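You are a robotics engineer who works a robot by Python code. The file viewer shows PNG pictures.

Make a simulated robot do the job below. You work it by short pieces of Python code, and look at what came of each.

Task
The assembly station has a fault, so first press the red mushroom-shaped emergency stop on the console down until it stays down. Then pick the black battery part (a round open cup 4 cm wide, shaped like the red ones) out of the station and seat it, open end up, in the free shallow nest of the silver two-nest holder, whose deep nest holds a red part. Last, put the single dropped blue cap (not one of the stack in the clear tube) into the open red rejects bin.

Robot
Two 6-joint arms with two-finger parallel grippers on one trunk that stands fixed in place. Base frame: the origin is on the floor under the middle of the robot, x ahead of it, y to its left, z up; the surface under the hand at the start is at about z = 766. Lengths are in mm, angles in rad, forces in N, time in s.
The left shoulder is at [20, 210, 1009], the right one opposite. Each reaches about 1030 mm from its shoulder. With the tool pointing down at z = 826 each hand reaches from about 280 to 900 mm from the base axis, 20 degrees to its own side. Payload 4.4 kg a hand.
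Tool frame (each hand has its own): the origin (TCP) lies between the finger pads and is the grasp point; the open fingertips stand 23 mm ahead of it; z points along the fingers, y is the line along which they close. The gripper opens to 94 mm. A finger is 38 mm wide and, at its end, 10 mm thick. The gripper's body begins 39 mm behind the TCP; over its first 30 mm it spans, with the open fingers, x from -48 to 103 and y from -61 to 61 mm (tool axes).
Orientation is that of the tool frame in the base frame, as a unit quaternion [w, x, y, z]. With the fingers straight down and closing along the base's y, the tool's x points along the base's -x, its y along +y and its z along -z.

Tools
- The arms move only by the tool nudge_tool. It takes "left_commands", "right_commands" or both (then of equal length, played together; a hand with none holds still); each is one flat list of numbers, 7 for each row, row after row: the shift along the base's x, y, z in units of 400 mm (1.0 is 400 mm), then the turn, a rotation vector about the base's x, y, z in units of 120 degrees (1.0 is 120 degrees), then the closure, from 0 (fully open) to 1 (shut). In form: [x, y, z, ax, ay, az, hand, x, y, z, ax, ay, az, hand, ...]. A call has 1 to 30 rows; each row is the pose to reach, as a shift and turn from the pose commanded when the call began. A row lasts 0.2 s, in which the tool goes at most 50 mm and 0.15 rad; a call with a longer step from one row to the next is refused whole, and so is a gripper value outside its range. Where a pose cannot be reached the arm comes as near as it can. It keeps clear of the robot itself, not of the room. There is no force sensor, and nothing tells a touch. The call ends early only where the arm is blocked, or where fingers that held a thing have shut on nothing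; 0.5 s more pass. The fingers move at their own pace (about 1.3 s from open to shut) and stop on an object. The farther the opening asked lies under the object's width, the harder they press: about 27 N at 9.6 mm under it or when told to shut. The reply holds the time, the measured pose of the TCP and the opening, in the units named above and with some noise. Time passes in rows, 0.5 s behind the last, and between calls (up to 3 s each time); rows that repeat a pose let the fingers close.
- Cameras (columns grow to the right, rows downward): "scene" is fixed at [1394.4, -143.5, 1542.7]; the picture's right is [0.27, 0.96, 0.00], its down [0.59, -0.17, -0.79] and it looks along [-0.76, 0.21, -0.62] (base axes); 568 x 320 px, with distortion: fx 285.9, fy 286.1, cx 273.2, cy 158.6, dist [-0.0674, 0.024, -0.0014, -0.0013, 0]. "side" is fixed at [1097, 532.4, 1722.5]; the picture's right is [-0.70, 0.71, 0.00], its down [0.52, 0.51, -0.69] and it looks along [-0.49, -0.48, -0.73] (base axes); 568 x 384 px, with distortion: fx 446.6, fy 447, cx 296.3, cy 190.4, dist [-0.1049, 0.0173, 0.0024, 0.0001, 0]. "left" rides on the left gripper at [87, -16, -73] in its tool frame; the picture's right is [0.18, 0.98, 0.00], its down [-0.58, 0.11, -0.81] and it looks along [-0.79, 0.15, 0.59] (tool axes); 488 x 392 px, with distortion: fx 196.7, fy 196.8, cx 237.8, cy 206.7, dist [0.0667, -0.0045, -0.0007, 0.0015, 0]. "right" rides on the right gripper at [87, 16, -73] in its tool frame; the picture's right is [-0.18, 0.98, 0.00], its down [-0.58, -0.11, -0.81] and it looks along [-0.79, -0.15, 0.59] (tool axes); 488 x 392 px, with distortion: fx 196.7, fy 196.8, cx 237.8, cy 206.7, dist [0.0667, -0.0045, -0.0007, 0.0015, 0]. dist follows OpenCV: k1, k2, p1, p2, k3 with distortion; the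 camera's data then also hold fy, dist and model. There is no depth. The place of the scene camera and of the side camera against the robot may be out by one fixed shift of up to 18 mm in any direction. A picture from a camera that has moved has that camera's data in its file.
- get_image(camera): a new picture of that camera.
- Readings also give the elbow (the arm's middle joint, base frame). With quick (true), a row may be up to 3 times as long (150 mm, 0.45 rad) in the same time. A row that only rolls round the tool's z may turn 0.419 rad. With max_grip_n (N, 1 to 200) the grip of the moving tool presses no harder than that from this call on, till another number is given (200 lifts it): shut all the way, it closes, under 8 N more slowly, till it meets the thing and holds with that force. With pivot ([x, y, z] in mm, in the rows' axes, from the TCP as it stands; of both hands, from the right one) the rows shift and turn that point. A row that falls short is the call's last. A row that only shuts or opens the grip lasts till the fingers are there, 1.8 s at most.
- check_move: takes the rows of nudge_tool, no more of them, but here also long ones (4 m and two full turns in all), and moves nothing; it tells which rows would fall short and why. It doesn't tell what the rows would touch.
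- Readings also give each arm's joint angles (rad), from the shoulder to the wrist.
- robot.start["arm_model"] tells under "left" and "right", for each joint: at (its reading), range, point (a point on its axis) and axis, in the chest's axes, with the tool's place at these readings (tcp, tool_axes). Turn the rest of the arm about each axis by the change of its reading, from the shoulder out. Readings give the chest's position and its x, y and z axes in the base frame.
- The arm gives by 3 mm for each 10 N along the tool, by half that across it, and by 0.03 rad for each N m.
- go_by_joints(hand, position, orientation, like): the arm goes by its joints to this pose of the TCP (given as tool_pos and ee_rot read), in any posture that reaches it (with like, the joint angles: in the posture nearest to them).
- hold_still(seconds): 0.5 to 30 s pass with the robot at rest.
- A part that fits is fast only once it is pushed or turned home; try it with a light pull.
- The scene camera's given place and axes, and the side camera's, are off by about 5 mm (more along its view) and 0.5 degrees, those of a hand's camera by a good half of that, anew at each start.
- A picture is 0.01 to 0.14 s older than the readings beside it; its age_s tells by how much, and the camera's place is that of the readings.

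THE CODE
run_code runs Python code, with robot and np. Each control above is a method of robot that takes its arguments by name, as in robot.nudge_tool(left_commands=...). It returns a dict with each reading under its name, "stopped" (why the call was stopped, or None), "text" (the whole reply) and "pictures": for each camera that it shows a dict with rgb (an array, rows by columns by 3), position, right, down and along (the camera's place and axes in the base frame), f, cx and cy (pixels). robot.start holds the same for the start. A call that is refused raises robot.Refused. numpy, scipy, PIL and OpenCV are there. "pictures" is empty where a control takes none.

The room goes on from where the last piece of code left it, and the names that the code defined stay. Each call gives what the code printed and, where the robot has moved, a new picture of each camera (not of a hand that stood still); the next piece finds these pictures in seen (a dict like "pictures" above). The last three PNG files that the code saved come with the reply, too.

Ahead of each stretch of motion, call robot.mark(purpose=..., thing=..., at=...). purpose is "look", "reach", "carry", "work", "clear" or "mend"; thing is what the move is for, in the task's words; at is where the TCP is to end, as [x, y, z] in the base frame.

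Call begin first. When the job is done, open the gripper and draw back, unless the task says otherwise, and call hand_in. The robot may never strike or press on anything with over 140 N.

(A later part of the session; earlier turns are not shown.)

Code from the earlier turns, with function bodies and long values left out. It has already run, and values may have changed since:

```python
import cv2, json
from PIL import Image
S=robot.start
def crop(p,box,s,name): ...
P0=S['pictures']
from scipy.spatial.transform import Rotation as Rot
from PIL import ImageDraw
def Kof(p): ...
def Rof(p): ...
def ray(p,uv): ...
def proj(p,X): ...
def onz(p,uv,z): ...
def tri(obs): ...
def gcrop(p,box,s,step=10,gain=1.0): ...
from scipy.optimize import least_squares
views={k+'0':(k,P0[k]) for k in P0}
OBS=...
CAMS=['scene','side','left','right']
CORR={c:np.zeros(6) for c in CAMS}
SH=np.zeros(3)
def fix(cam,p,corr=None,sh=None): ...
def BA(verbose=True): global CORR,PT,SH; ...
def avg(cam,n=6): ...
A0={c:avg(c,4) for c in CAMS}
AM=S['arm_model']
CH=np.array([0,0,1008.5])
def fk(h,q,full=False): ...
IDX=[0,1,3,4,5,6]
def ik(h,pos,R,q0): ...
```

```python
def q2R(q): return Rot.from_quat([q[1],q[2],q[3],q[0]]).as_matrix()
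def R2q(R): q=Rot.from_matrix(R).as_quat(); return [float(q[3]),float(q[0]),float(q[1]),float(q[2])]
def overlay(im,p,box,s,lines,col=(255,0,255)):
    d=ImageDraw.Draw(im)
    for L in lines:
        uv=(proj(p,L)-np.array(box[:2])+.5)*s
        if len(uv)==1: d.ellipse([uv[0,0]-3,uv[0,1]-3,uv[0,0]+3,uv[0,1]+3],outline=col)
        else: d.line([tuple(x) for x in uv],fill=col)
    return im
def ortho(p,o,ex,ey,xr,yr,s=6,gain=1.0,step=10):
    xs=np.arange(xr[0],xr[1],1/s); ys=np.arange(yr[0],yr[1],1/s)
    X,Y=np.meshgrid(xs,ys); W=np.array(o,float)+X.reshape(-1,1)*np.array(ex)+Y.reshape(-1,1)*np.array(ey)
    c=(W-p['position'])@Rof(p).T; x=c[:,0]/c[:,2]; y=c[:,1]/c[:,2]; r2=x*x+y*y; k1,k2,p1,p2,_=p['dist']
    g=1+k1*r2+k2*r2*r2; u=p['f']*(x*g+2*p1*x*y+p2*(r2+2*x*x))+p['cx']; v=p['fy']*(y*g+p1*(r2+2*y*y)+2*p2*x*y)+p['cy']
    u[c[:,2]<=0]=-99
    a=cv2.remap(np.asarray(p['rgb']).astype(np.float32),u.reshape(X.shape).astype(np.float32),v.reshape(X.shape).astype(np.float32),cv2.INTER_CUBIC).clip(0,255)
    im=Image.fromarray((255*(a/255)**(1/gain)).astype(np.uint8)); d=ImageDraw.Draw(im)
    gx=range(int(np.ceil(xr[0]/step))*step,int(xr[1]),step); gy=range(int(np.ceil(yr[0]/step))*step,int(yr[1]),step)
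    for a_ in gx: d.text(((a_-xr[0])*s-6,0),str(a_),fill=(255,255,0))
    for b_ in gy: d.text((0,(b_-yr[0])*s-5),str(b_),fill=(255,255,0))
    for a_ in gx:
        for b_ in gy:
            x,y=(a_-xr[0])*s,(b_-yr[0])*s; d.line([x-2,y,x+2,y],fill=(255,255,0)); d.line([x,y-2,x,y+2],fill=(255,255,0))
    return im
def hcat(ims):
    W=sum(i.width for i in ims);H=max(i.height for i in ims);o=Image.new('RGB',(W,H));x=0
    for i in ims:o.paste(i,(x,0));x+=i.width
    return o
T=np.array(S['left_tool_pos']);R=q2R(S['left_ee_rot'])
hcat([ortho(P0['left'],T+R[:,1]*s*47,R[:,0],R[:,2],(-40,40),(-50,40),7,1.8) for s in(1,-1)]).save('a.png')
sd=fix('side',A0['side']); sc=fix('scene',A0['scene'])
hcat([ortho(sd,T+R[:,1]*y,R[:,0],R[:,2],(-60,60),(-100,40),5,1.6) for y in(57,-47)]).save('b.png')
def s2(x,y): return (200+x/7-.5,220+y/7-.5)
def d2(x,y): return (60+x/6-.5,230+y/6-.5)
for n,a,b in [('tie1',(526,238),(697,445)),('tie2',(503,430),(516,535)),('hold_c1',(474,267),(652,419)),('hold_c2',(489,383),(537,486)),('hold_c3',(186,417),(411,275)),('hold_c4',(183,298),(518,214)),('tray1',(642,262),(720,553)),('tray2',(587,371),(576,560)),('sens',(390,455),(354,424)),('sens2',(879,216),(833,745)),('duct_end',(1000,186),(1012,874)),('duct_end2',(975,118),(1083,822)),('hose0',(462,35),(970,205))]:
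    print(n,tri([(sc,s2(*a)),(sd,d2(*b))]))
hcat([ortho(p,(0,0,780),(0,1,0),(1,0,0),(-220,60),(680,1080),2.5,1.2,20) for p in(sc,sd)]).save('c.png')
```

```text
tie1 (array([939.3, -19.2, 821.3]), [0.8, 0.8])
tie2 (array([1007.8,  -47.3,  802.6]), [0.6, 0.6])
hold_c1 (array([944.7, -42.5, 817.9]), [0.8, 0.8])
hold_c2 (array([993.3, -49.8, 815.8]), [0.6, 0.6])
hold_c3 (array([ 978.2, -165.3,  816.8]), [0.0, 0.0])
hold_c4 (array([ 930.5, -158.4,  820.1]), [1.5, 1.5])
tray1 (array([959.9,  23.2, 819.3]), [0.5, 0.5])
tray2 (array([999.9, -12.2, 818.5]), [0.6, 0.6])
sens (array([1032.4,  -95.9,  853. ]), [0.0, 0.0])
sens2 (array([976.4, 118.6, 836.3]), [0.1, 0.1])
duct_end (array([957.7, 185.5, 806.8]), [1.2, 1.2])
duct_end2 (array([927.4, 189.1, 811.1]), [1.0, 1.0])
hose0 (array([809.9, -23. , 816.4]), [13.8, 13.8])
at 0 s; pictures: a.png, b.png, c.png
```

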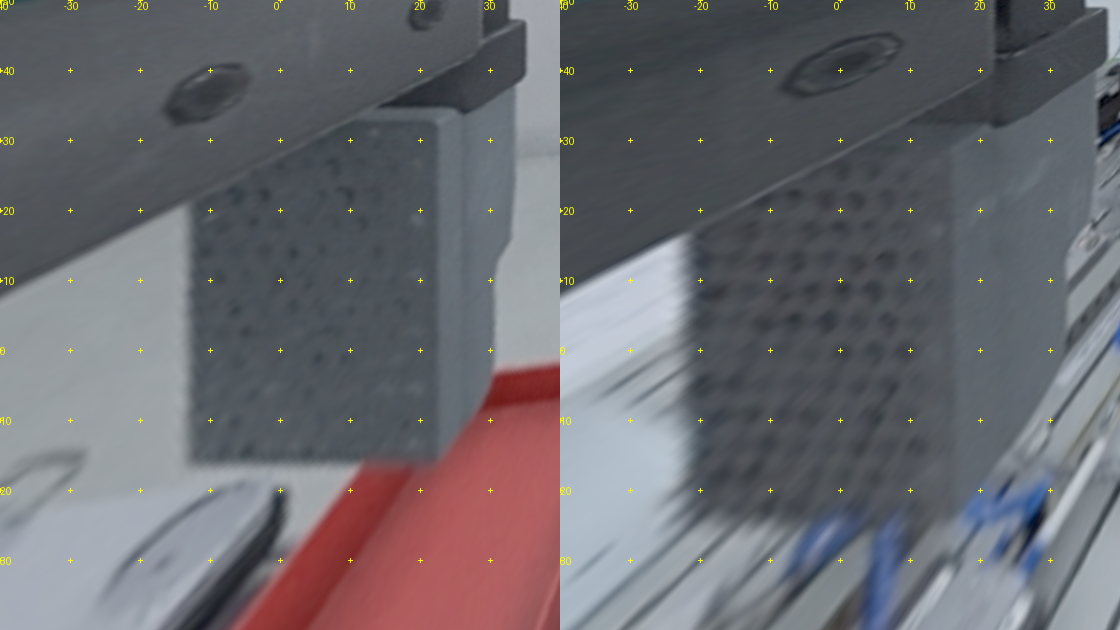

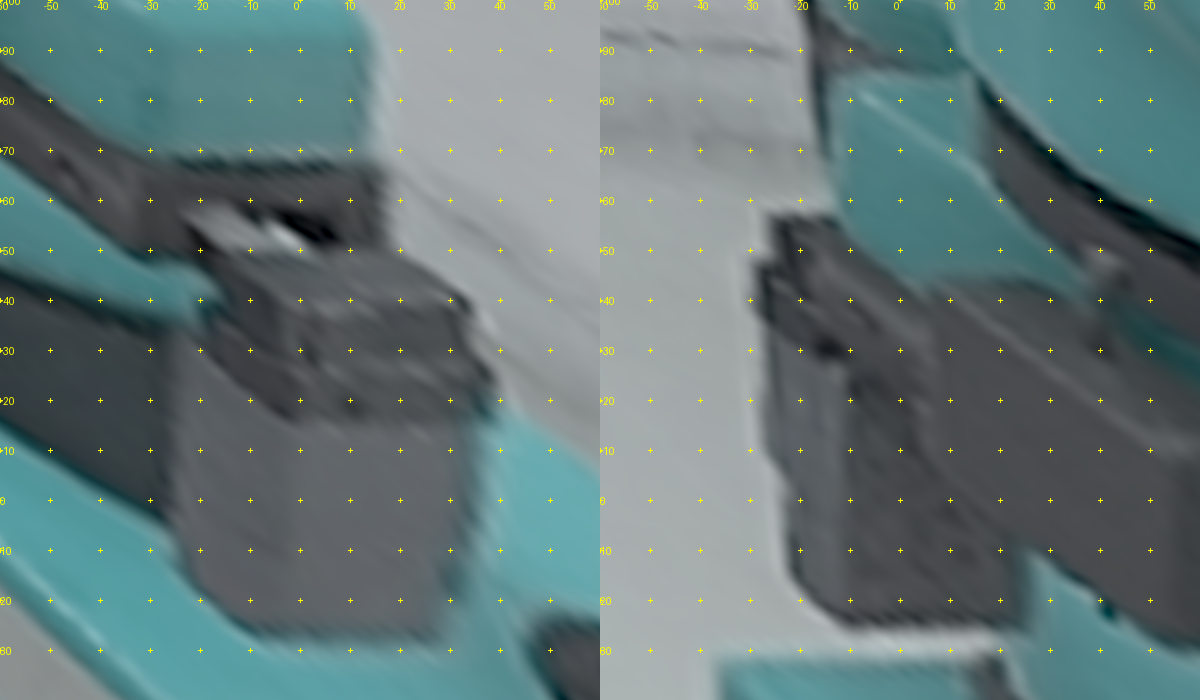

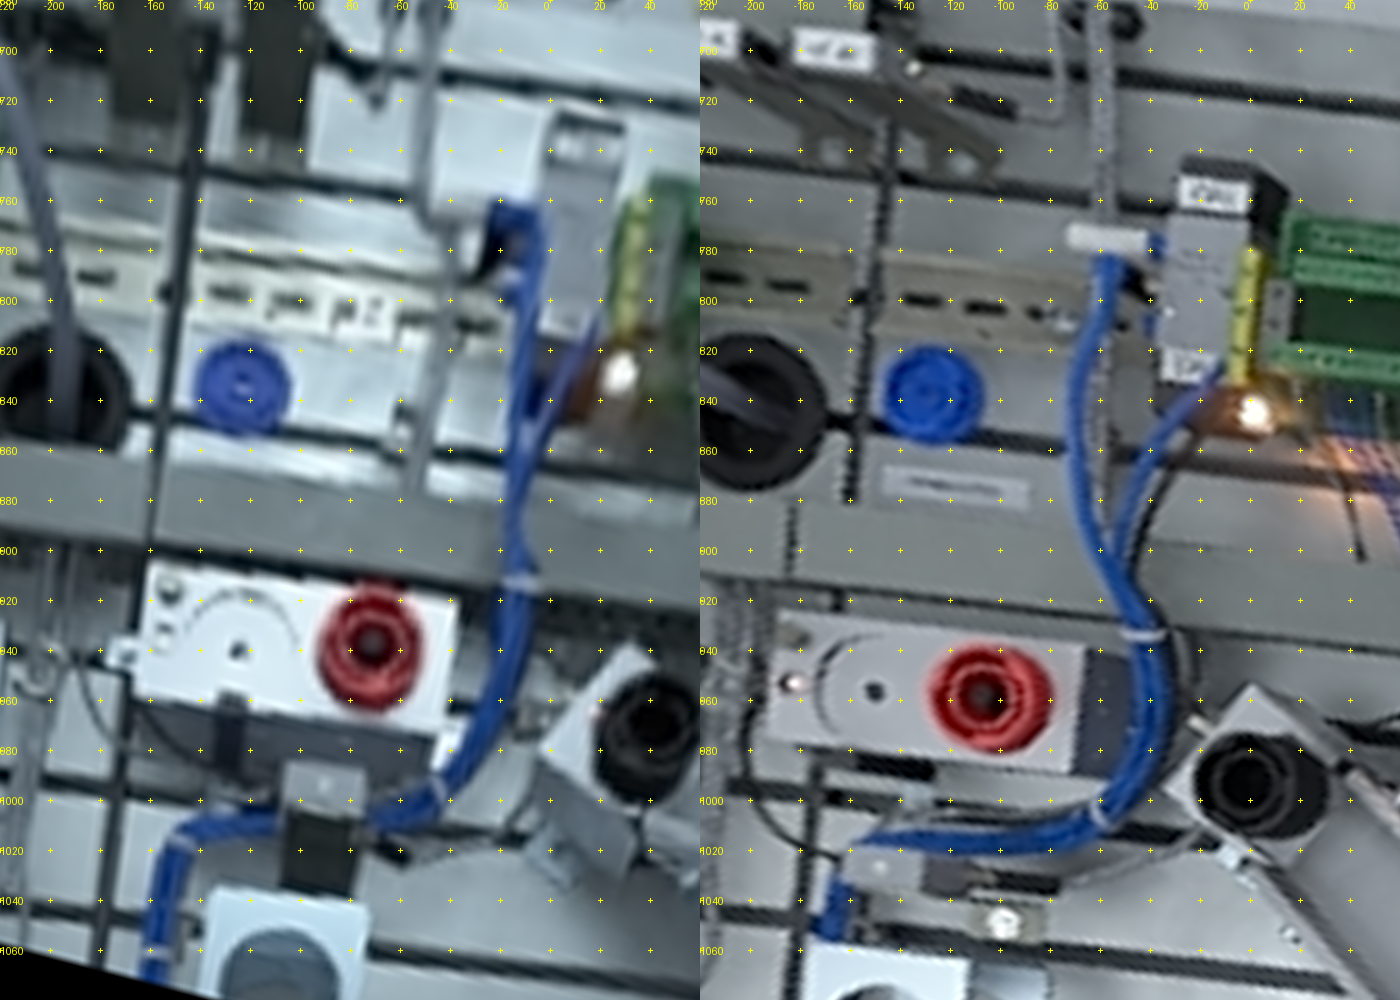

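```python
lf=fix('left',A0['left']); rt=fix('right',A0['right'])
def s1(x,y): return (180+x/4-.5,110+y/4-.5)
def d1(x,y): return (100+x/4-.5,180+y/4-.5)
def l1(x,y): return (80+x/4-.5,y/4-.5)
print('post1',tri([(sc,(231,201)),(sd,d1(482,165)),(rt,(305.5,95)),(lf,(95,78))]))
print('post2',tri([(sc,(215,203)),(sd,d1(440,119)),(rt,(281.5,97.5))]))
print('bin near-right',tri([(sc,s1(614,92)),(sd,d1(1117,307)),(lf,l1(836,390))]))
print('bin far-right',tri([(sc,s1(664,184)),(sd,d1(908,459)),(lf,l1(719,630))]))
print('bin near-left',tri([(sc,s1(795,79)),(sd,(455,331)),(lf,l1(1190,484))]))
print('bin far-left',onz(sc,s1(888,184),960))
print('bin floor',tri([(sc,s1(642,132)),(sd,d1(1108,358))]))
print('bin bottom',tri([(sc,s1(658,227)),(sd,d1(903,508)),(lf,l1(714,580))]))
print('pallet red',tri([(sc,s1(788,240)),(sd,d1(866,671)),(lf,l1(766,742))]))
print('valve lbl',tri([(sc,(268.5,210)),(sd,d1(562,349)),(lf,(158.7,101.5)),(rt,(356.8,93.5))]))
print('cableL',tri([(sc,(314,204)),(sd,d1(607,520)),(lf,(208,151))]))
print('cableR',tri([(sc,s1(66,425)),(sd,d1(276,115)),(rt,(257,144))]))
# hose height by plane sweep
ims=[]
for z in(825,835,845):
    a=[np.array(ortho(p,(0,0,z),(0,1,0),(1,0,0),(-70,70),(780,1040),3,1.2,20)).astype(float) for p in(sc,sd)]
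    ims.append(Image.fromarray(((a[0]+a[1])/2).astype(np.uint8)))
hcat(ims).save('a.png')
gcrop(A0['scene'],(40,180,260,320),6,gain=1.2).save('b.png')
gcrop(A0['side'],(0,120,240,320),5,gain=1.2).save('c.png')
```

```text
post1 (array([ 731. , -112.5,  853.1]), [2.1, 0.8, 1.6, 1.5])
post2 (array([ 726.6, -162.8,  853.1]), [0.8, 0.6, 0.7])
bin near-right (array([625.7, 280.7, 987.6]), [0.9, 1.9, 1.3])
bin far-right (array([760.3, 264.2, 987.9]), [1.9, 1.2, 1.6])
bin near-left (array([642.6, 469.2, 976. ]), [10.9, 8.9, 3.7])
bin far-left [779.34387601 467.03860164 960.        ]
bin floor (array([646.3, 295.2, 963.9]), [9.7, 9.7])
bin bottom (array([760.7, 264.8, 942.9]), [0.5, 0.7, 0.5])
pallet red (array([848.3, 321.9, 987.8]), [0.6, 0.4, 0.6])
valve lbl (array([771.2,   6.1, 818.3]), [0.6, 0.7, 0.4, 0.5])
cableL (array([845.8, 139.2, 885.5]), [7.5, 3.1, 5.0])
cableR (array([ 805.9, -221.4,  886.9]), [6.4, 8.0, 5.5])
at 0 s; pictures: a.png, b.png, c.png
```

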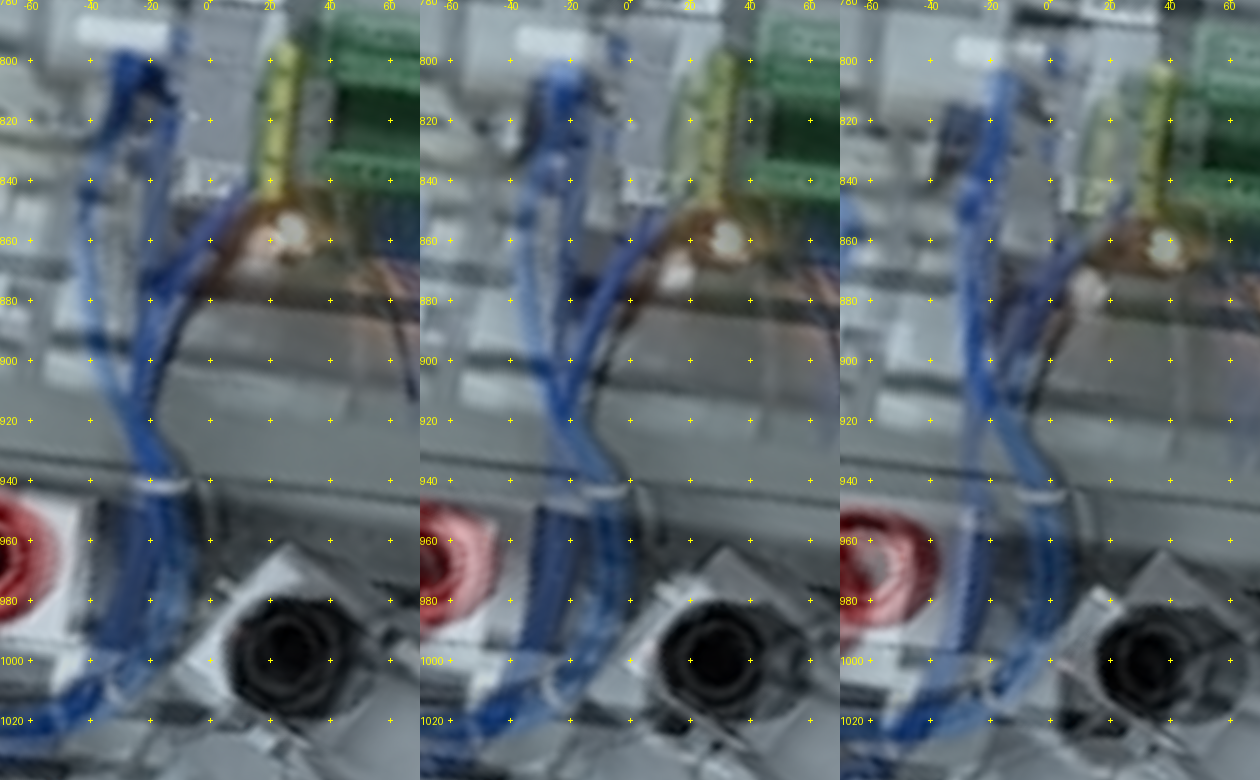

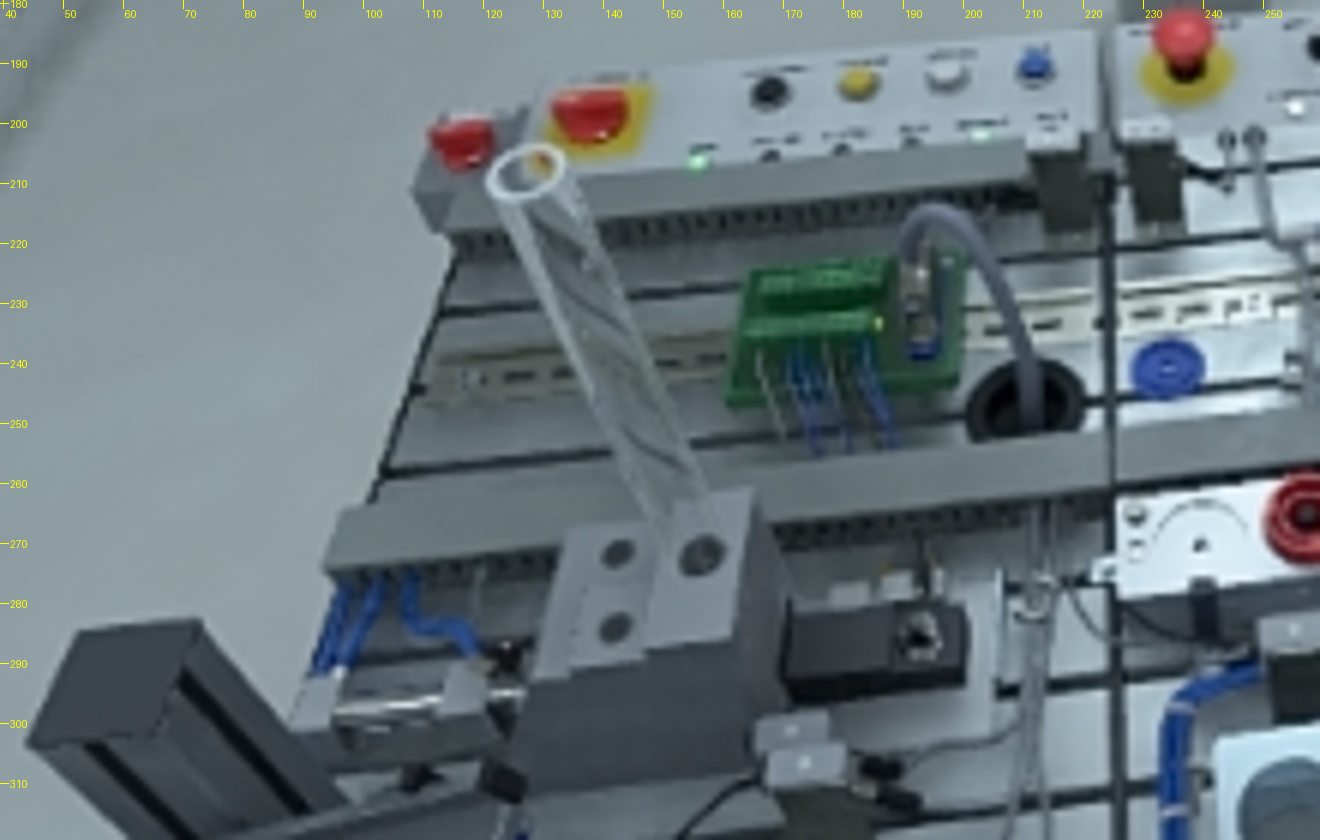

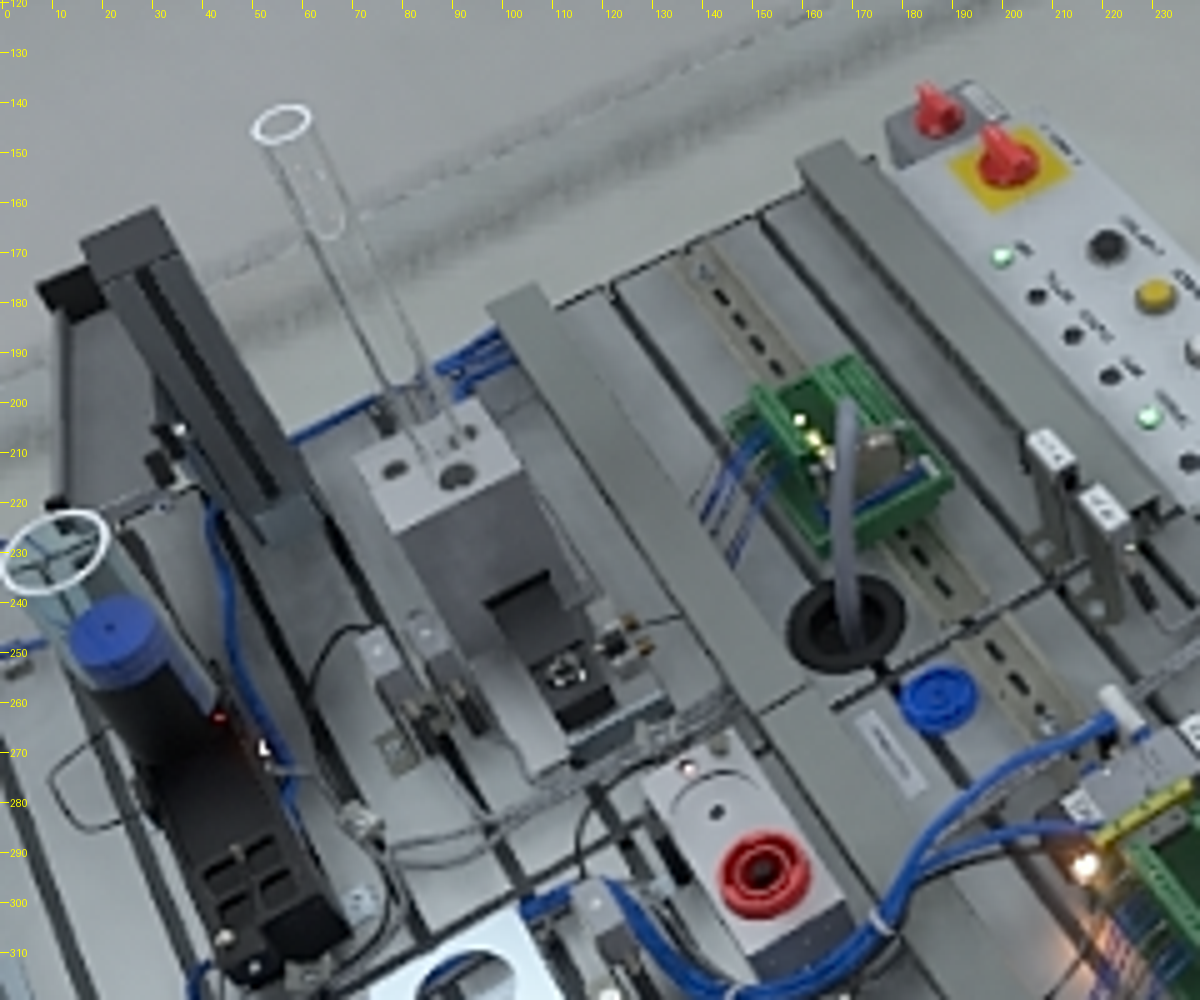

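```python
print('tube',tri([(sc,(40+526/6-.5,180+171/6-.5)),(sd,(282/5-.5,120+124/5-.5))]))
def Rpitch(az,ph,up=True):
    az,ph=np.radians(az),np.radians(ph)
    f=np.array([np.cos(az),np.sin(az),0]); z=f*np.cos(ph)-np.array([0,0,1])*np.sin(ph)
    y=np.array([np.sin(az),-np.cos(az),0])*(1 if up else -1)
    return np.c_[np.cross(y,z),y,z]
def allik(h,p,R):
    out=[]
    for a in(-2.5,-1,0,1,2.5):
      for b in(-.6,.6):
        for c in(-2.5,0,2.5):
            q,e=ik(h,p,R,[0,1.2,0,.7,a,b,c])
            if e<.5 and not any(np.abs(q-o).max()<.05 for o in out): out.append(q)
    return out
for ph in(25,30,33):
  for n,c,azs in(('cup',(998.6,27.9,822),(-20,-10,0)),('nest',(961.6,-125.6,828),(-30,-20,-10))):
    for az in azs:
        R=Rpitch(az,ph); p=np.array(c)-R@np.array([-19,0,23])
        print(ph,n,az,p.round(),[q.round(2).tolist() for q in allik('left',p,R)])
```

```text
tube (array([ 963.5, -323.2, 1125.8]), [0.3, 0.3])
25 cup -20 [987.  32. 849.] []
25 cup -10 [986.  30. 849.] [[-0.06, 1.44, 0.0, 0.73, -2.77, 0.14, -0.73], [-0.07, 1.47, 0.0, 0.48, 2.56, -0.1, 0.22]]
25 cup 0 [986.  28. 849.] [[-0.11, 1.45, 0.0, 0.79, -2.34, 0.35, -1.04], [-0.14, 1.51, 0.0, 0.35, 2.01, -0.3, 0.85]]
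25 nest -30 [ 951. -119.  855.] [[-0.34, 1.53, 0.0, 0.53, 0.02, 0.1, 2.76]]
25 nest -20 [ 950. -121.  855.] [[-0.21, 1.5, 0.0, 0.68, -2.78, 0.09, -0.72], [-0.21, 1.53, 0.0, 0.48, 2.77, -0.09, 0.01]]
25 nest -10 [ 949. -123.  855.] [[-0.27, 1.51, 0.0, 0.77, -2.31, 0.32, -1.07], [-0.28, 1.58, 0.0, 0.32, 2.14, -0.29, 0.72]]
30 cup -20 [989.  31. 850.] [[-0.18, 1.45, 0.0, 0.67, -0.63, 0.07, -2.89]]
30 cup -10 [988.  30. 850.] [[-0.09, 1.44, 0.0, 0.77, -2.21, 0.14, -1.27], [-0.07, 1.5, 0.0, 0.41, 2.75, -0.23, 0.03]]
30 cup 0 [988.  28. 850.] [[-0.14, 1.46, 0.0, 0.77, -2.0, 0.33, -1.36], [-0.12, 1.56, 0.0, 0.25, 2.34, -0.39, 0.52]]
30 nest -30 [ 953. -120.  856.] [[-0.28, 1.49, 0.0, 0.75, -1.39, -0.02, -2.15], [-0.2, 1.52, 0.0, 0.65, -2.34, -0.11, -1.25], [-0.35, 1.56, 0.0, 0.44, -0.15, 0.23, 2.93]]
30 nest -20 [ 952. -122.  856.] [[-0.25, 1.49, 0.0, 0.75, -2.1, 0.12, -1.37], [-0.21, 1.57, 0.0, 0.37, 2.86, -0.25, -0.08]]
30 nest -10 [ 951. -124.  856.] [[-0.3, 1.51, 0.0, 0.74, -1.93, 0.3, -1.43], [-0.26, 1.64, 0.0, 0.16, 2.47, -0.41, 0.38]]
33 cup -20 [990.  31. 850.] []
33 cup -10 [990.  29. 850.] [[-0.13, 1.44, 0.0, 0.76, -1.75, 0.16, -1.7], [-0.07, 1.54, 0.0, 0.3, 2.82, -0.34, -0.04]]
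33 cup 0 [990.  28. 850.] [[-0.17, 1.47, 0.0, 0.73, -1.73, 0.33, -1.61]]
33 nest -30 [ 954. -121.  856.] []
33 nest -20 [ 953. -123.  856.] [[-0.3, 1.51, 0.0, 0.72, -1.52, 0.16, -1.92]]
33 nest -10 [ 953. -124.  856.] [[-0.33, 1.53, 0.0, 0.68, -1.61, 0.32, -1.72]]
at 0 s; pictures: none, as the robot has not moved
```

```python
def smin(h,q):
    p0,R0=fk(h,q);J=[]
    for i in IDX:
        d=np.array(q,float);d[i]+=1e-4;p,R=fk(h,d);J.append(np.r_[p-p0,200*Rot.from_matrix(R@R0.T).as_rotvec()]/1e-4)
    return float(np.linalg.svd(np.array(J))[1][-1])
for ph in(30,35,40):
  for n,c,azs in(('cup',(998.6,27.9,822),(-10,-5,0,5,10)),('nest',(961.6,-125.6,828),(-20,-15,-10,-5,0))):
    for az in azs:
        R=Rpitch(az,ph); p=np.array(c)-R@np.array([-19,0,23])
        q,e=ik('left',p,R,[-.2,1.46,0,.8,-1.8,.35,-1.5])
        print(ph,n,az,q.round(2),round(e,1),round(smin('left',q),1))
for az in(-30,-7,20,45):
    R=Rpitch(az,90,False)
    print('R cap',az,[q.round(2) for q in allik('right',np.array([841,-124,804]),R)])
for ph in(90,80,70,60):
    R=Rpitch(30,ph,False)
    print('R bin',ph,[q.round(2) for q in allik('right',np.array([700,360,985]),R)])
```

```text
30 cup -10 [-0.09  1.44  0.    0.77 -2.21  0.14 -1.27] 0.0 17.0
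30 cup -5 [-0.12  1.44  0.    0.78 -2.1   0.24 -1.32] 0.0 22.5
30 cup 0 [-0.14  1.46  0.    0.77 -2.    0.33 -1.36] 0.0 26.4
30 cup 5 [-0.17  1.48  0.    0.73 -1.9   0.42 -1.4 ] 0.0 28.3
30 cup 10 [-0.19  1.51  0.    0.67 -1.79  0.5  -1.45] 0.0 26.8
30 nest -20 [-0.25  1.49  0.    0.75 -2.1   0.12 -1.37] 0.0 14.0
30 nest -15 [-0.28  1.5   0.    0.75 -2.02  0.21 -1.4 ] 0.0 19.2
30 nest -10 [-0.3   1.51  0.    0.74 -1.93  0.3  -1.43] 0.0 23.0
30 nest -5 [-0.32  1.54  0.    0.7  -1.83  0.39 -1.46] 0.0 24.6
30 nest 0 [-0.35  1.58  0.    0.63 -1.73  0.48 -1.52] 0.0 22.4
35 cup -10 [-0.17  1.46  0.    0.71 -1.35  0.21 -2.08] 0.0 9.0
35 cup -5 [-0.17  1.47  0.    0.7  -1.49  0.27 -1.89] 0.0 13.9
35 cup 0 [-0.19  1.49  0.    0.67 -1.51  0.35 -1.82] 0.0 16.8
35 cup 5 [-0.2   1.52  0.    0.61 -1.47  0.44 -1.81] 0.0 16.5
35 cup 10 [-0.23  1.61  0.    0.43 -1.33  0.55 -1.91] 0.0 3.6
35 nest -20 [-0.35  1.55  0.    0.58 -0.96  0.25 -2.46] 0.0 6.4
35 nest -15 [-0.34  1.54  0.    0.63 -1.27  0.28 -2.1 ] 0.0 10.0
35 nest -10 [-0.35  1.56  0.    0.6  -1.35  0.35 -1.97] 0.0 12.3
35 nest -5 [-0.37  1.61  0.    0.51 -1.32  0.44 -1.96] 0.0 9.4
35 nest 0 [-0.39  1.67  0.    0.39 -1.27  0.54 -1.97] 2.5 0.0
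40 cup -10 [-0.22  1.58  0.    0.34 -0.64  0.45 -2.79] 4.1 0.0
40 cup -5 [-0.23  1.58  0.    0.37 -0.81  0.47 -2.56] 3.4 0.0
40 cup 0 [-0.23  1.59  0.    0.38 -0.95  0.5  -2.37] 4.0 0.0
40 cup 5 [-0.24  1.6   0.    0.39 -1.07  0.54 -2.21] 6.0 0.0
40 cup 10 [-0.24  1.61  0.    0.39 -1.15  0.59 -2.08] 9.3 0.0
40 nest -20 [-0.38  1.63  0.    0.33 -0.59  0.45 -2.83] 8.0 0.0
40 nest -15 [-0.38  1.63  0.    0.36 -0.76  0.46 -2.61] 7.0 0.0
40 nest -10 [-0.38  1.64  0.    0.38 -0.91  0.48 -2.41] 7.3 0.0
40 nest -5 [-0.39  1.64  0.    0.39 -1.03  0.52 -2.24] 9.1 0.0
40 nest 0 [-0.39  1.65  0.    0.39 -1.12  0.57 -2.1 ] 12.0 0.0
R cap -30 [array([-0.17,  1.34,  0.  ,  0.73, -0.38,  1.15,  0.86]), array([-0.01,  1.37,  0.  ,  0.53,  2.77, -1.26, -2.49])]
R cap -7 [array([-0.17,  1.34,  0.  ,  0.73, -0.38,  1.15,  0.46]), array([-0.01,  1.37,  0.  ,  0.53,  2.77, -1.26, -2.89])]
R cap 20 [array([-0.17,  1.34,  0.  ,  0.73, -0.38,  1.15, -0.01]), array([-0.01,  1.37,  0.  ,  0.53,  2.77, -1.26,  2.92])]
R cap 45 [array([-0.17,  1.34,  0.  ,  0.73, -0.38,  1.15, -0.45]), array([-0.01,  1.37,  0.  ,  0.53,  2.77, -1.26,  2.48])]
R bin 90 []
R bin 80 []
R bin 70 [array([-0.8 ,  1.42,  0.  ,  0.55, -0.37,  1.11,  0.38]), array([-0.64,  1.47,  0.  ,  0.31,  2.81, -1.23, -2.98])]
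R bin 60 [array([-0.8 ,  1.28,  0.  ,  0.91, -0.55,  0.75,  0.57]), array([-0.65,  1.31,  0.  ,  0.68,  2.72, -0.87, -2.87])]
at 0 s; pictures: none, as the robot has not moved
```

```python
from scipy.spatial.transform import Slerp
from scipy.interpolate import PchipInterpolator
CMD={h:[np.array(S[h+'_tool_pos'],float),q2R([0,0,1,0]),0.0] for h in('left','right')}
LOG=[]
def plan(h,wps,v=45.,w=0.135,nmin=2):
    # wps: list of (pos,R or None,closure or None); smooth path through them
    P=[CMD[h][0]];Rs=[CMD[h][1]];G=[CMD[h][2]]
    for p,R,g in wps:
        P.append(np.array(p,float));Rs.append(Rs[-1] if R is None else R);G.append(G[-1] if g is None else g)
    RR=Rot.from_matrix(np.array(Rs))
    t=np.r_[0,np.cumsum([max(np.linalg.norm(P[i+1]-P[i])/v,(RR[i+1]*RR[i].inv()).magnitude()/w,1e-3) for i in range(len(wps))])]
    fp=PchipInterpolator(t,np.array(P));fr=Slerp(t,RR)
    u=np.linspace(0,t[-1],600);pp=fp(u);rr=fr(u)
    c=np.r_[0,np.cumsum(np.maximum(np.linalg.norm(np.diff(pp,axis=0),axis=1)/v,(rr[1:]*rr[:-1].inv()).magnitude()/w)+1e-9)]
    n=nmin
    while True:
        k=np.arange(n);sp=np.minimum(1,np.minimum((k+1)/2.5,(n-k)/3.))
        if sp.sum()>=c[-1]:break
        n+=1
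    uu=np.clip(np.interp(np.cumsum(sp)/sp.sum()*c[-1],c,u),0,t[-1])
    return [(fp(a),fr(a).as_matrix(),float(np.interp(a,t,G))) for a in uu]
def rows(h,path):
    o=[]
    for p,R,g in path: o+=list((p-CMD[h][0])/400)+list(Rot.from_matrix(R@CMD[h][1].T).as_rotvec()/np.radians(120))+[min(1,max(0,g))]
    return [float(x) for x in o]
def check(h,path): print(len(path),'rows;',robot.check_move(**{h+'_commands':rows(h,path)})['text'])
def go(h,path,**kw):
    global last
    last=robot.nudge_tool(**{h+'_commands':rows(h,path)},**kw)
    CMD[h]=[np.array(path[-1][0]),path[-1][1],path[-1][2]]
    e=np.array(last[h+'_tool_pos'])-CMD[h][0]; er=Rot.from_matrix(q2R(last[h+'_ee_rot'])@CMD[h][1].T).as_rotvec()
    LOG.append((h,e))
    print('rows',len(path),'stopped',last['stopped'],'t',last['time'],'pos',last[h+'_tool_pos'],'err',e.round(1),er.round(3),'gap',last[h+'_finger_gap'],'q',last[h+'_joint angles'])
    if last['stopped']: print(last['text'])
    return last
def cl(gap): return 1-gap/94
tgt=[606.7,-74.5,862]
path=plan('right',[((604,-92,960),None,1.0),(tgt,None,1.0)])
check('right',path)
robot.mark(purpose='reach',thing='red emergency stop',at=tgt)
r=go('right',path)
```

```text
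11 rows; every row is in reach
rows 11 stopped None t 2.7 pos [606.6, -76.4, 862.7] err [-0.1 -1.9  0.7] [-0.004 -0.004  0.   ] gap 0.0 q [-0.326, 0.827, 0.0, 1.885, -0.593, 0.63, 0.846]
at 3 s; pictures: scene, right, side
```

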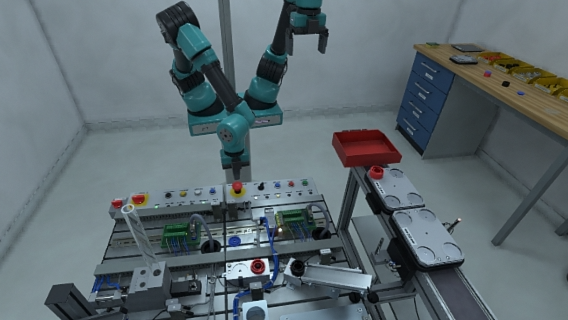

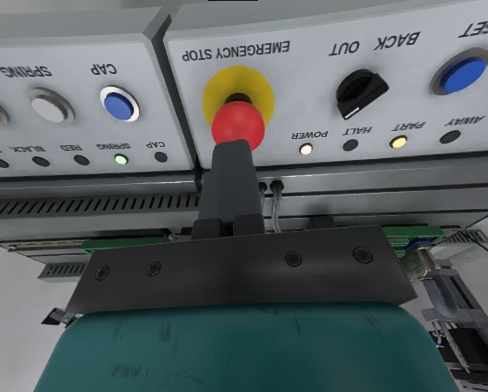

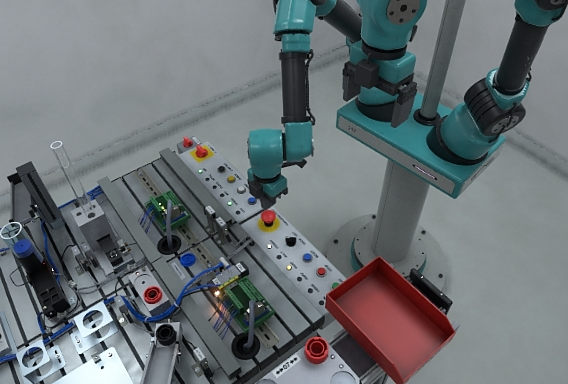

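```python
P1=dict(seen); r1=r
views['right1']=('right',P1['right'])
gcrop(P1['right'],(140,50,480,190),4).save('a.png')
OBS['right1']=dict(power=(306,149),fault=(350.3,145),part=(399,142),L4=(450,137),capLED=(161,157.5),reset=(464,74.5))
BA()
q=fix('right',P1['right'])
hcat([ortho(q,(0,0,z),(0,1,0),(1,0,0),(-115,-35),(565,650),6) for z in(767,800)]).save('b.png')
hcat([gcrop(P1['side'],(240,170,300,240),10),gcrop(P1['scene'],(210,140,270,210),10)]).save('c.png')
```

```text
cost 7.173379859414916 shift [-1.1 -5.3 -5.4]
scene [-0.7 -0.   1.6] [-0.13  0.43  0.46]
side [-0.4  0.4  0.3] [-0.14  0.31 -0.04]
left [ 0.2 -0.2 -1. ] [-0.03  0.01 -0.07]
right [0.2 0.4 0.7] [0.   0.14 0.01]
L4 [672.7 107.3 770. ] [2.1 1.6 2.1] [0.2, 0.1, 0.1, 0.1]
L5 [677.3 149.3 769.4] [2.2 1.7 2.6] [0.2, 0.1, 0.1]
L6 [682.3 190.6 768.7] [2.2 1.7 2.6] [0.1, 0.1, 0.1]
black [997.6  27.2 833.1] [2.9 1.9 2.5] [0.3, 0.3, 0.3]
cap [ 838.5 -124.1  787.8] [2.5 1.8 2.5] [0.1, 0.1, 0.1, 0.3]
capLED [ 640.9 -165.6  771.3] [2.1 1.7 2.2] [0.2, 0.1, 0.0]
estop [605.8 -75.2 802.9] [2.7 2.1 3.2] [0.1, 0.1]
fault [662.7  24.1 770.1] [2.1 1.5 2.2] [0.2, 0.2, 0.1, 0.1]
hled [ 957.4 -155.   818.5] [2.8 2.  2.5] [0.2, 0.1, 0.3, 0.3]
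hscrew [ 940.8 -152.6  821.2] [2.7 1.9 2.5] [0.1, 0.1, 0.2, 0.2]
nest [ 960.6 -126.2  815.4] [2.8 2.  2.6] [0.2, 0.2, 0.1]
oled [853.1  19.6 813.8] [2.5 1.7 2.4] [0.2, 0.2, 0.2, 0.2]
part [667.6  65.8 771.4] [2.1 1.5 2.1] [0.1, 0.1, 0.1, 0.0]
power [657.8 -17.4 771.5] [2.1 1.5 2.2] [0.3, 0.1, 0.1, 0.1, 0.1]
red [963.9 -76.2 825.8] [2.8 1.9 2.6] [0.1, 0.0, 0.2]
reset [613.3  78.4 776.1] [2.  1.5 2.2] [0.0, 0.2, 0.2, 0.1]
start [626.8 187.2 772.7] [2.2 1.8 3. ] [0.0, 0.0]
stop [620.1 132.7 774.9] [2.1 1.6 2.6] [0.2, 0.1, 0.1]
yellow [606.4 -75.6 769.2] [2.7 2.1 3.4] [0.0, 0.0]
at 3 s; pictures: a.png, b.png, c.png
```

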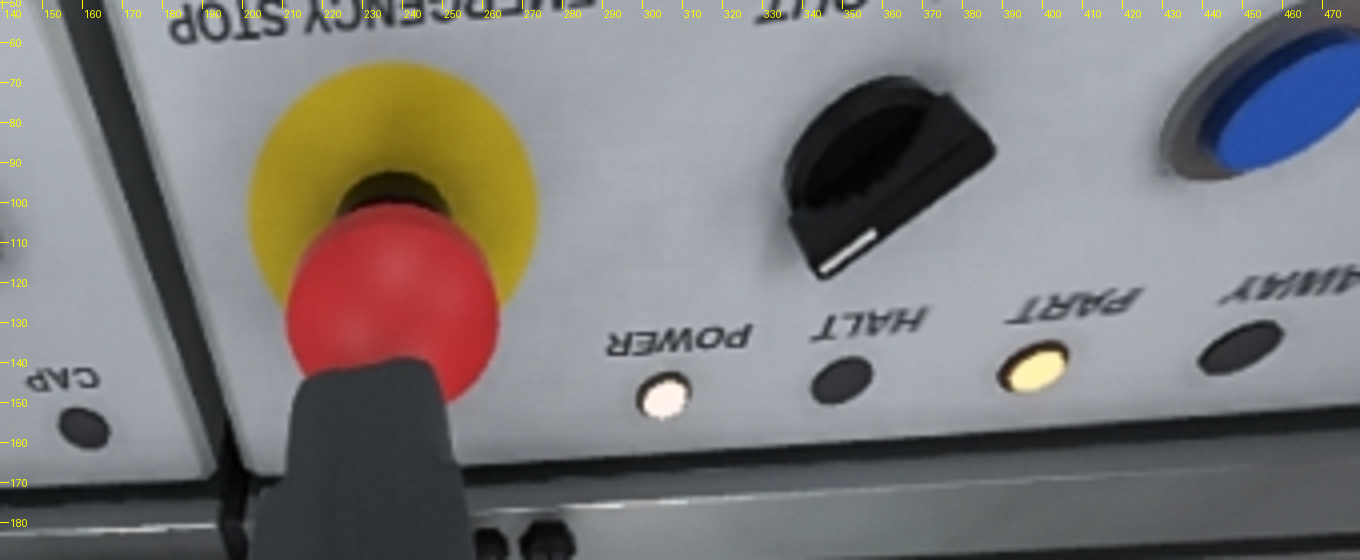

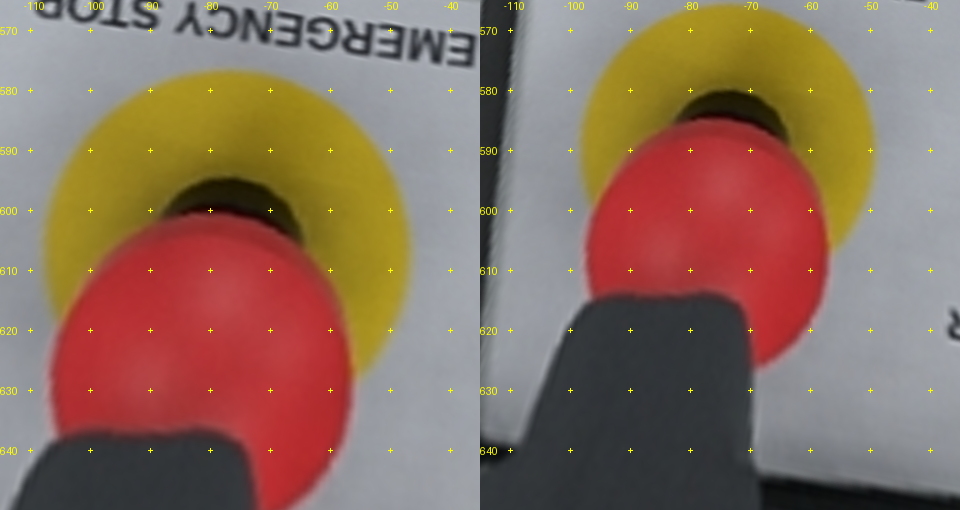

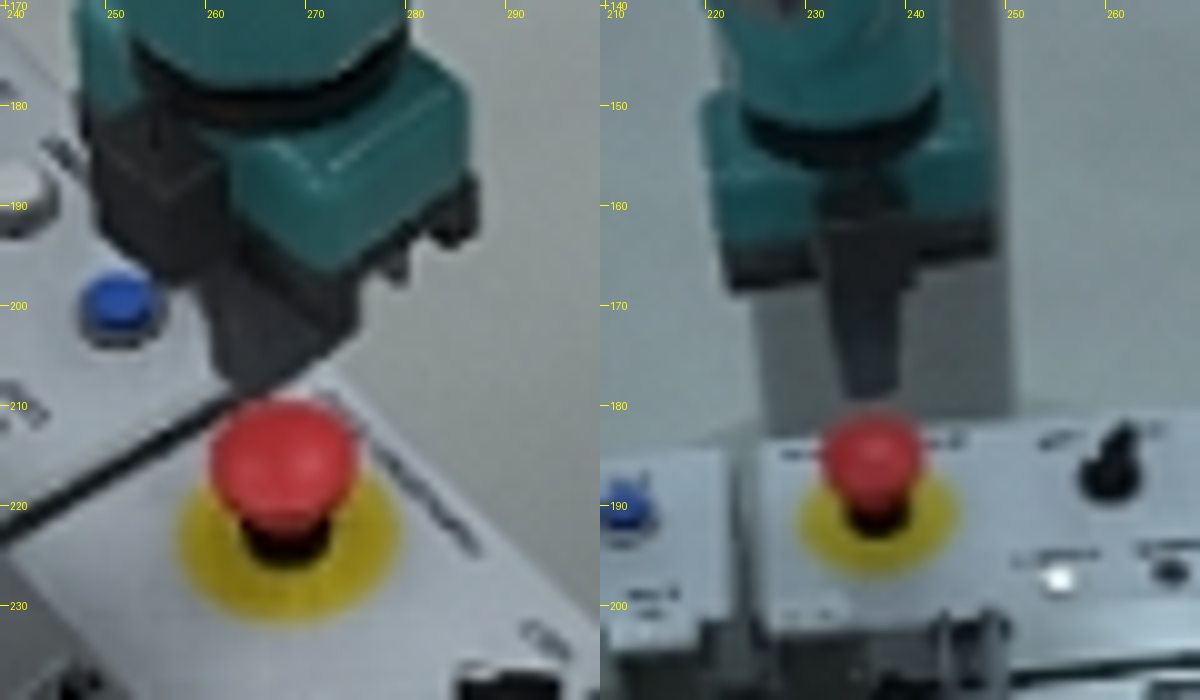

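```python
tgt=[606.7,-74.8,815.5]
robot.mark(purpose='work',thing='red emergency stop',at=tgt)
r=go('right',plan('right',[(tgt,None,1.0)],v=11))
```

```text
rows 7 stopped None t 4.5 pos [604.2, -75.2, 821.5] err [-2.5 -0.4  6. ] [-0.006  0.     0.   ] gap 0.0 q [-0.3, 0.89, 0.0, 1.902, -0.67, 0.56, 0.911]
at 4 s; pictures: scene, right, side
```

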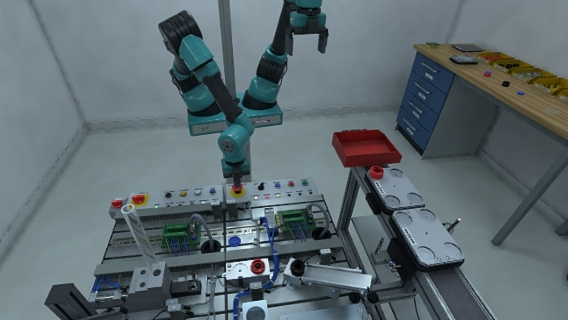

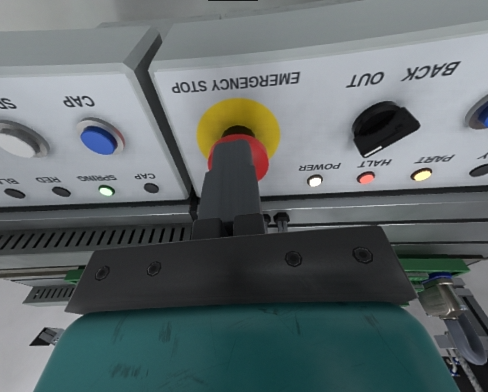

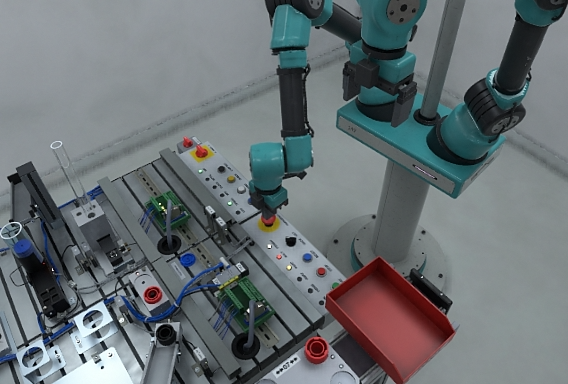

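```python
P2=dict(seen)
q,e=ik('left',np.array([951,-124,856]),Rpitch(-10,30),[-.3,1.5,0,.74,-1.9,.3,-1.4]); print([p.round() for p in fk('left',q,True)[2]])
tgt=[680,-280,1000]
path=plan('right',[((606.7,-75,865),None,1.0),((625,-130,950),None,0.7),(tgt,Rpitch(-7,90,False),cl(60))])
check('right',path)
robot.mark(purpose='clear',thing='red emergency stop',at=tgt)
r=go('right',path)
p=robot.get_image(camera='side')['pictures']['side']
hcat([gcrop(x,(250,200,300,275),10) for x in(P0['side'],p)]).save('a.png')
```

```text
[array([ 20., 148., 841.]), array([  20.,  210., 1008.]), array([ 154.,  174., 1030.]), array([ 468.,   75., 1043.]), array([ 581.,   28., 1014.]), array([800., -97., 944.]), array([ 860., -108.,  909.])]
10 rows; every row is in reach
rows 10 stopped None t 7.0 pos [679.1, -280.1, 1001.5] err [-0.9 -0.1  1.5] [ 0.002 -0.004  0.002] gap 61.0 q [-0.084, 0.651, 0.0, 1.552, -0.415, 1.007, 0.44]
at 7 s; pictures: scene, right, side, a.png
```

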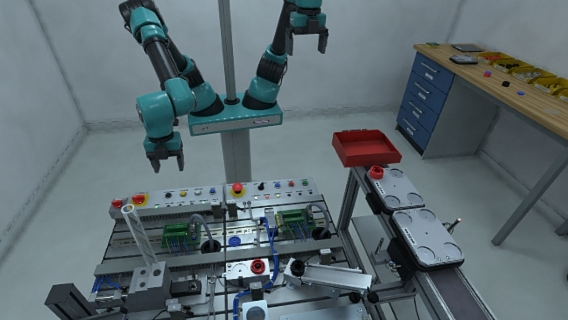

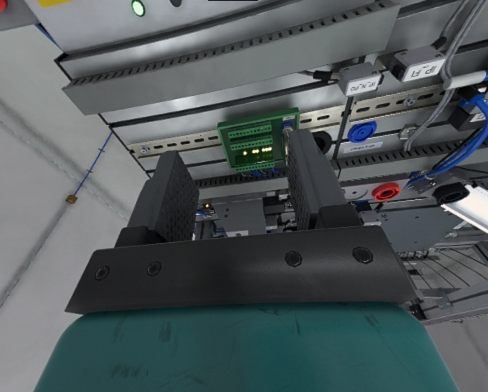

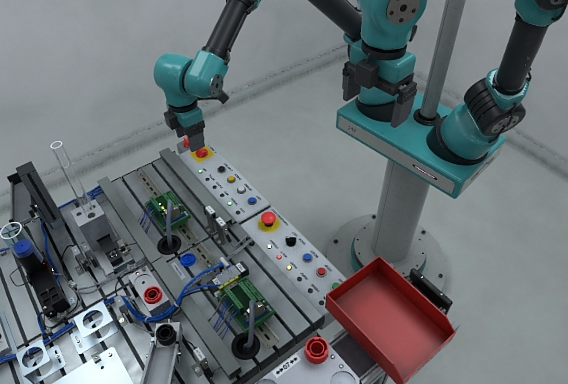

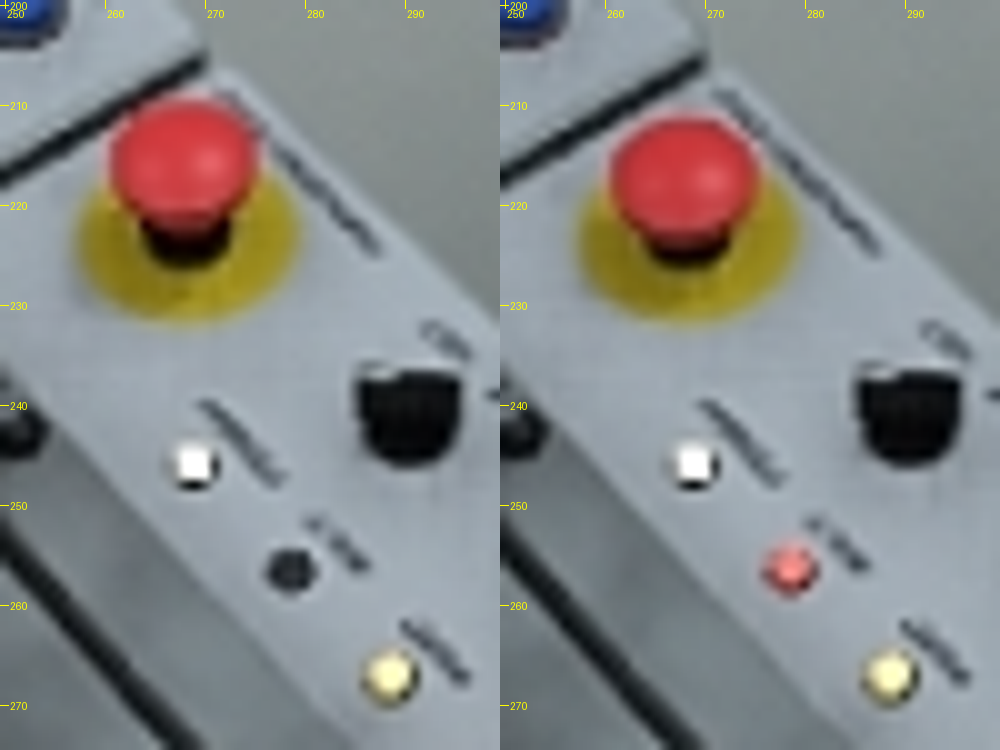

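```python
P3=dict(seen); P3['right']=avg('right',3)
views['right3']=('right',P3['right'])
gcrop(P3['right'],(325,105,488,220),8,gain=1.4).save('a.png')
hov=np.array([986,27,895.]); Rc=Rpitch(0,30)
q1,e=ik('left',hov,Rc,[-.14,1.46,0,.77,-2,.33,-1.36]); print(q1.round(2),e,smin('left',q1))
q0=np.array(r['left_joint angles'])
wps=[]
for s in np.linspace(0,1,13)[1:]:
    q=q0+(q1-q0)*s; p,R,pts=fk('left',q,True)
    print(round(s,2),p.round(),R[:,2].round(2),pts[3].round(),pts[5].round(),round(smin('left',q)))
    wps.append((p,R,cl(58)*s))
path=plan('left',wps,v=46,w=0.143); check('left',path)
```

```text
[-0.17  1.38  0.    0.83 -1.92  0.34 -1.43] 2.856310102153368e-13 27.171235346229377
0.08 [ 618.  176. 1262.] [ 0.11  0.08 -0.99] [ 229.  261. 1426.] [ 599.  162. 1438.] 104
0.17 [ 673.  177. 1244.] [ 0.22  0.16 -0.96] [ 263.  245. 1408.] [ 634.  148. 1414.] 95
0.25 [ 725.  175. 1224.] [ 0.32  0.23 -0.92] [ 296.  231. 1388.] [ 668.  134. 1387.] 86
0.33 [ 774.  171. 1203.] [ 0.42  0.29 -0.86] [ 327.  218. 1363.] [ 700.  121. 1355.] 78
0.42 [ 820.  164. 1179.] [ 0.52  0.32 -0.79] [ 356.  206. 1336.] [ 729.  107. 1320.] 70
0.5 [ 861.  153. 1152.] [ 0.6   0.33 -0.73] [ 383.  195. 1306.] [ 755.   94. 1281.] 62
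0.58 [ 898.  139. 1121.] [ 0.68  0.32 -0.66] [ 407.  185. 1273.] [ 778.   81. 1238.] 55
0.67 [ 929.  121. 1086.] [ 0.74  0.29 -0.6 ] [ 428.  177. 1238.] [ 797.   69. 1193.] 49
0.75 [ 954.  100. 1046.] [ 0.8   0.24 -0.55] [ 446.  169. 1201.] [ 812.   58. 1144.] 43
0.83 [ 972.   77. 1001.] [ 0.84  0.17 -0.52] [ 461.  163. 1162.] [ 824.   47. 1092.] 37
0.92 [983.  52. 950.] [ 0.86  0.09 -0.5 ] [ 472.  157. 1122.] [ 830.   37. 1039.] 32
1.0 [986.  27. 895.] [ 0.87 -0.   -0.5 ] [ 480.  152. 1081.] [833.  27. 983.] 27
25 rows; every row is in reach
at 7 s; pictures: scene, side, a.png
```

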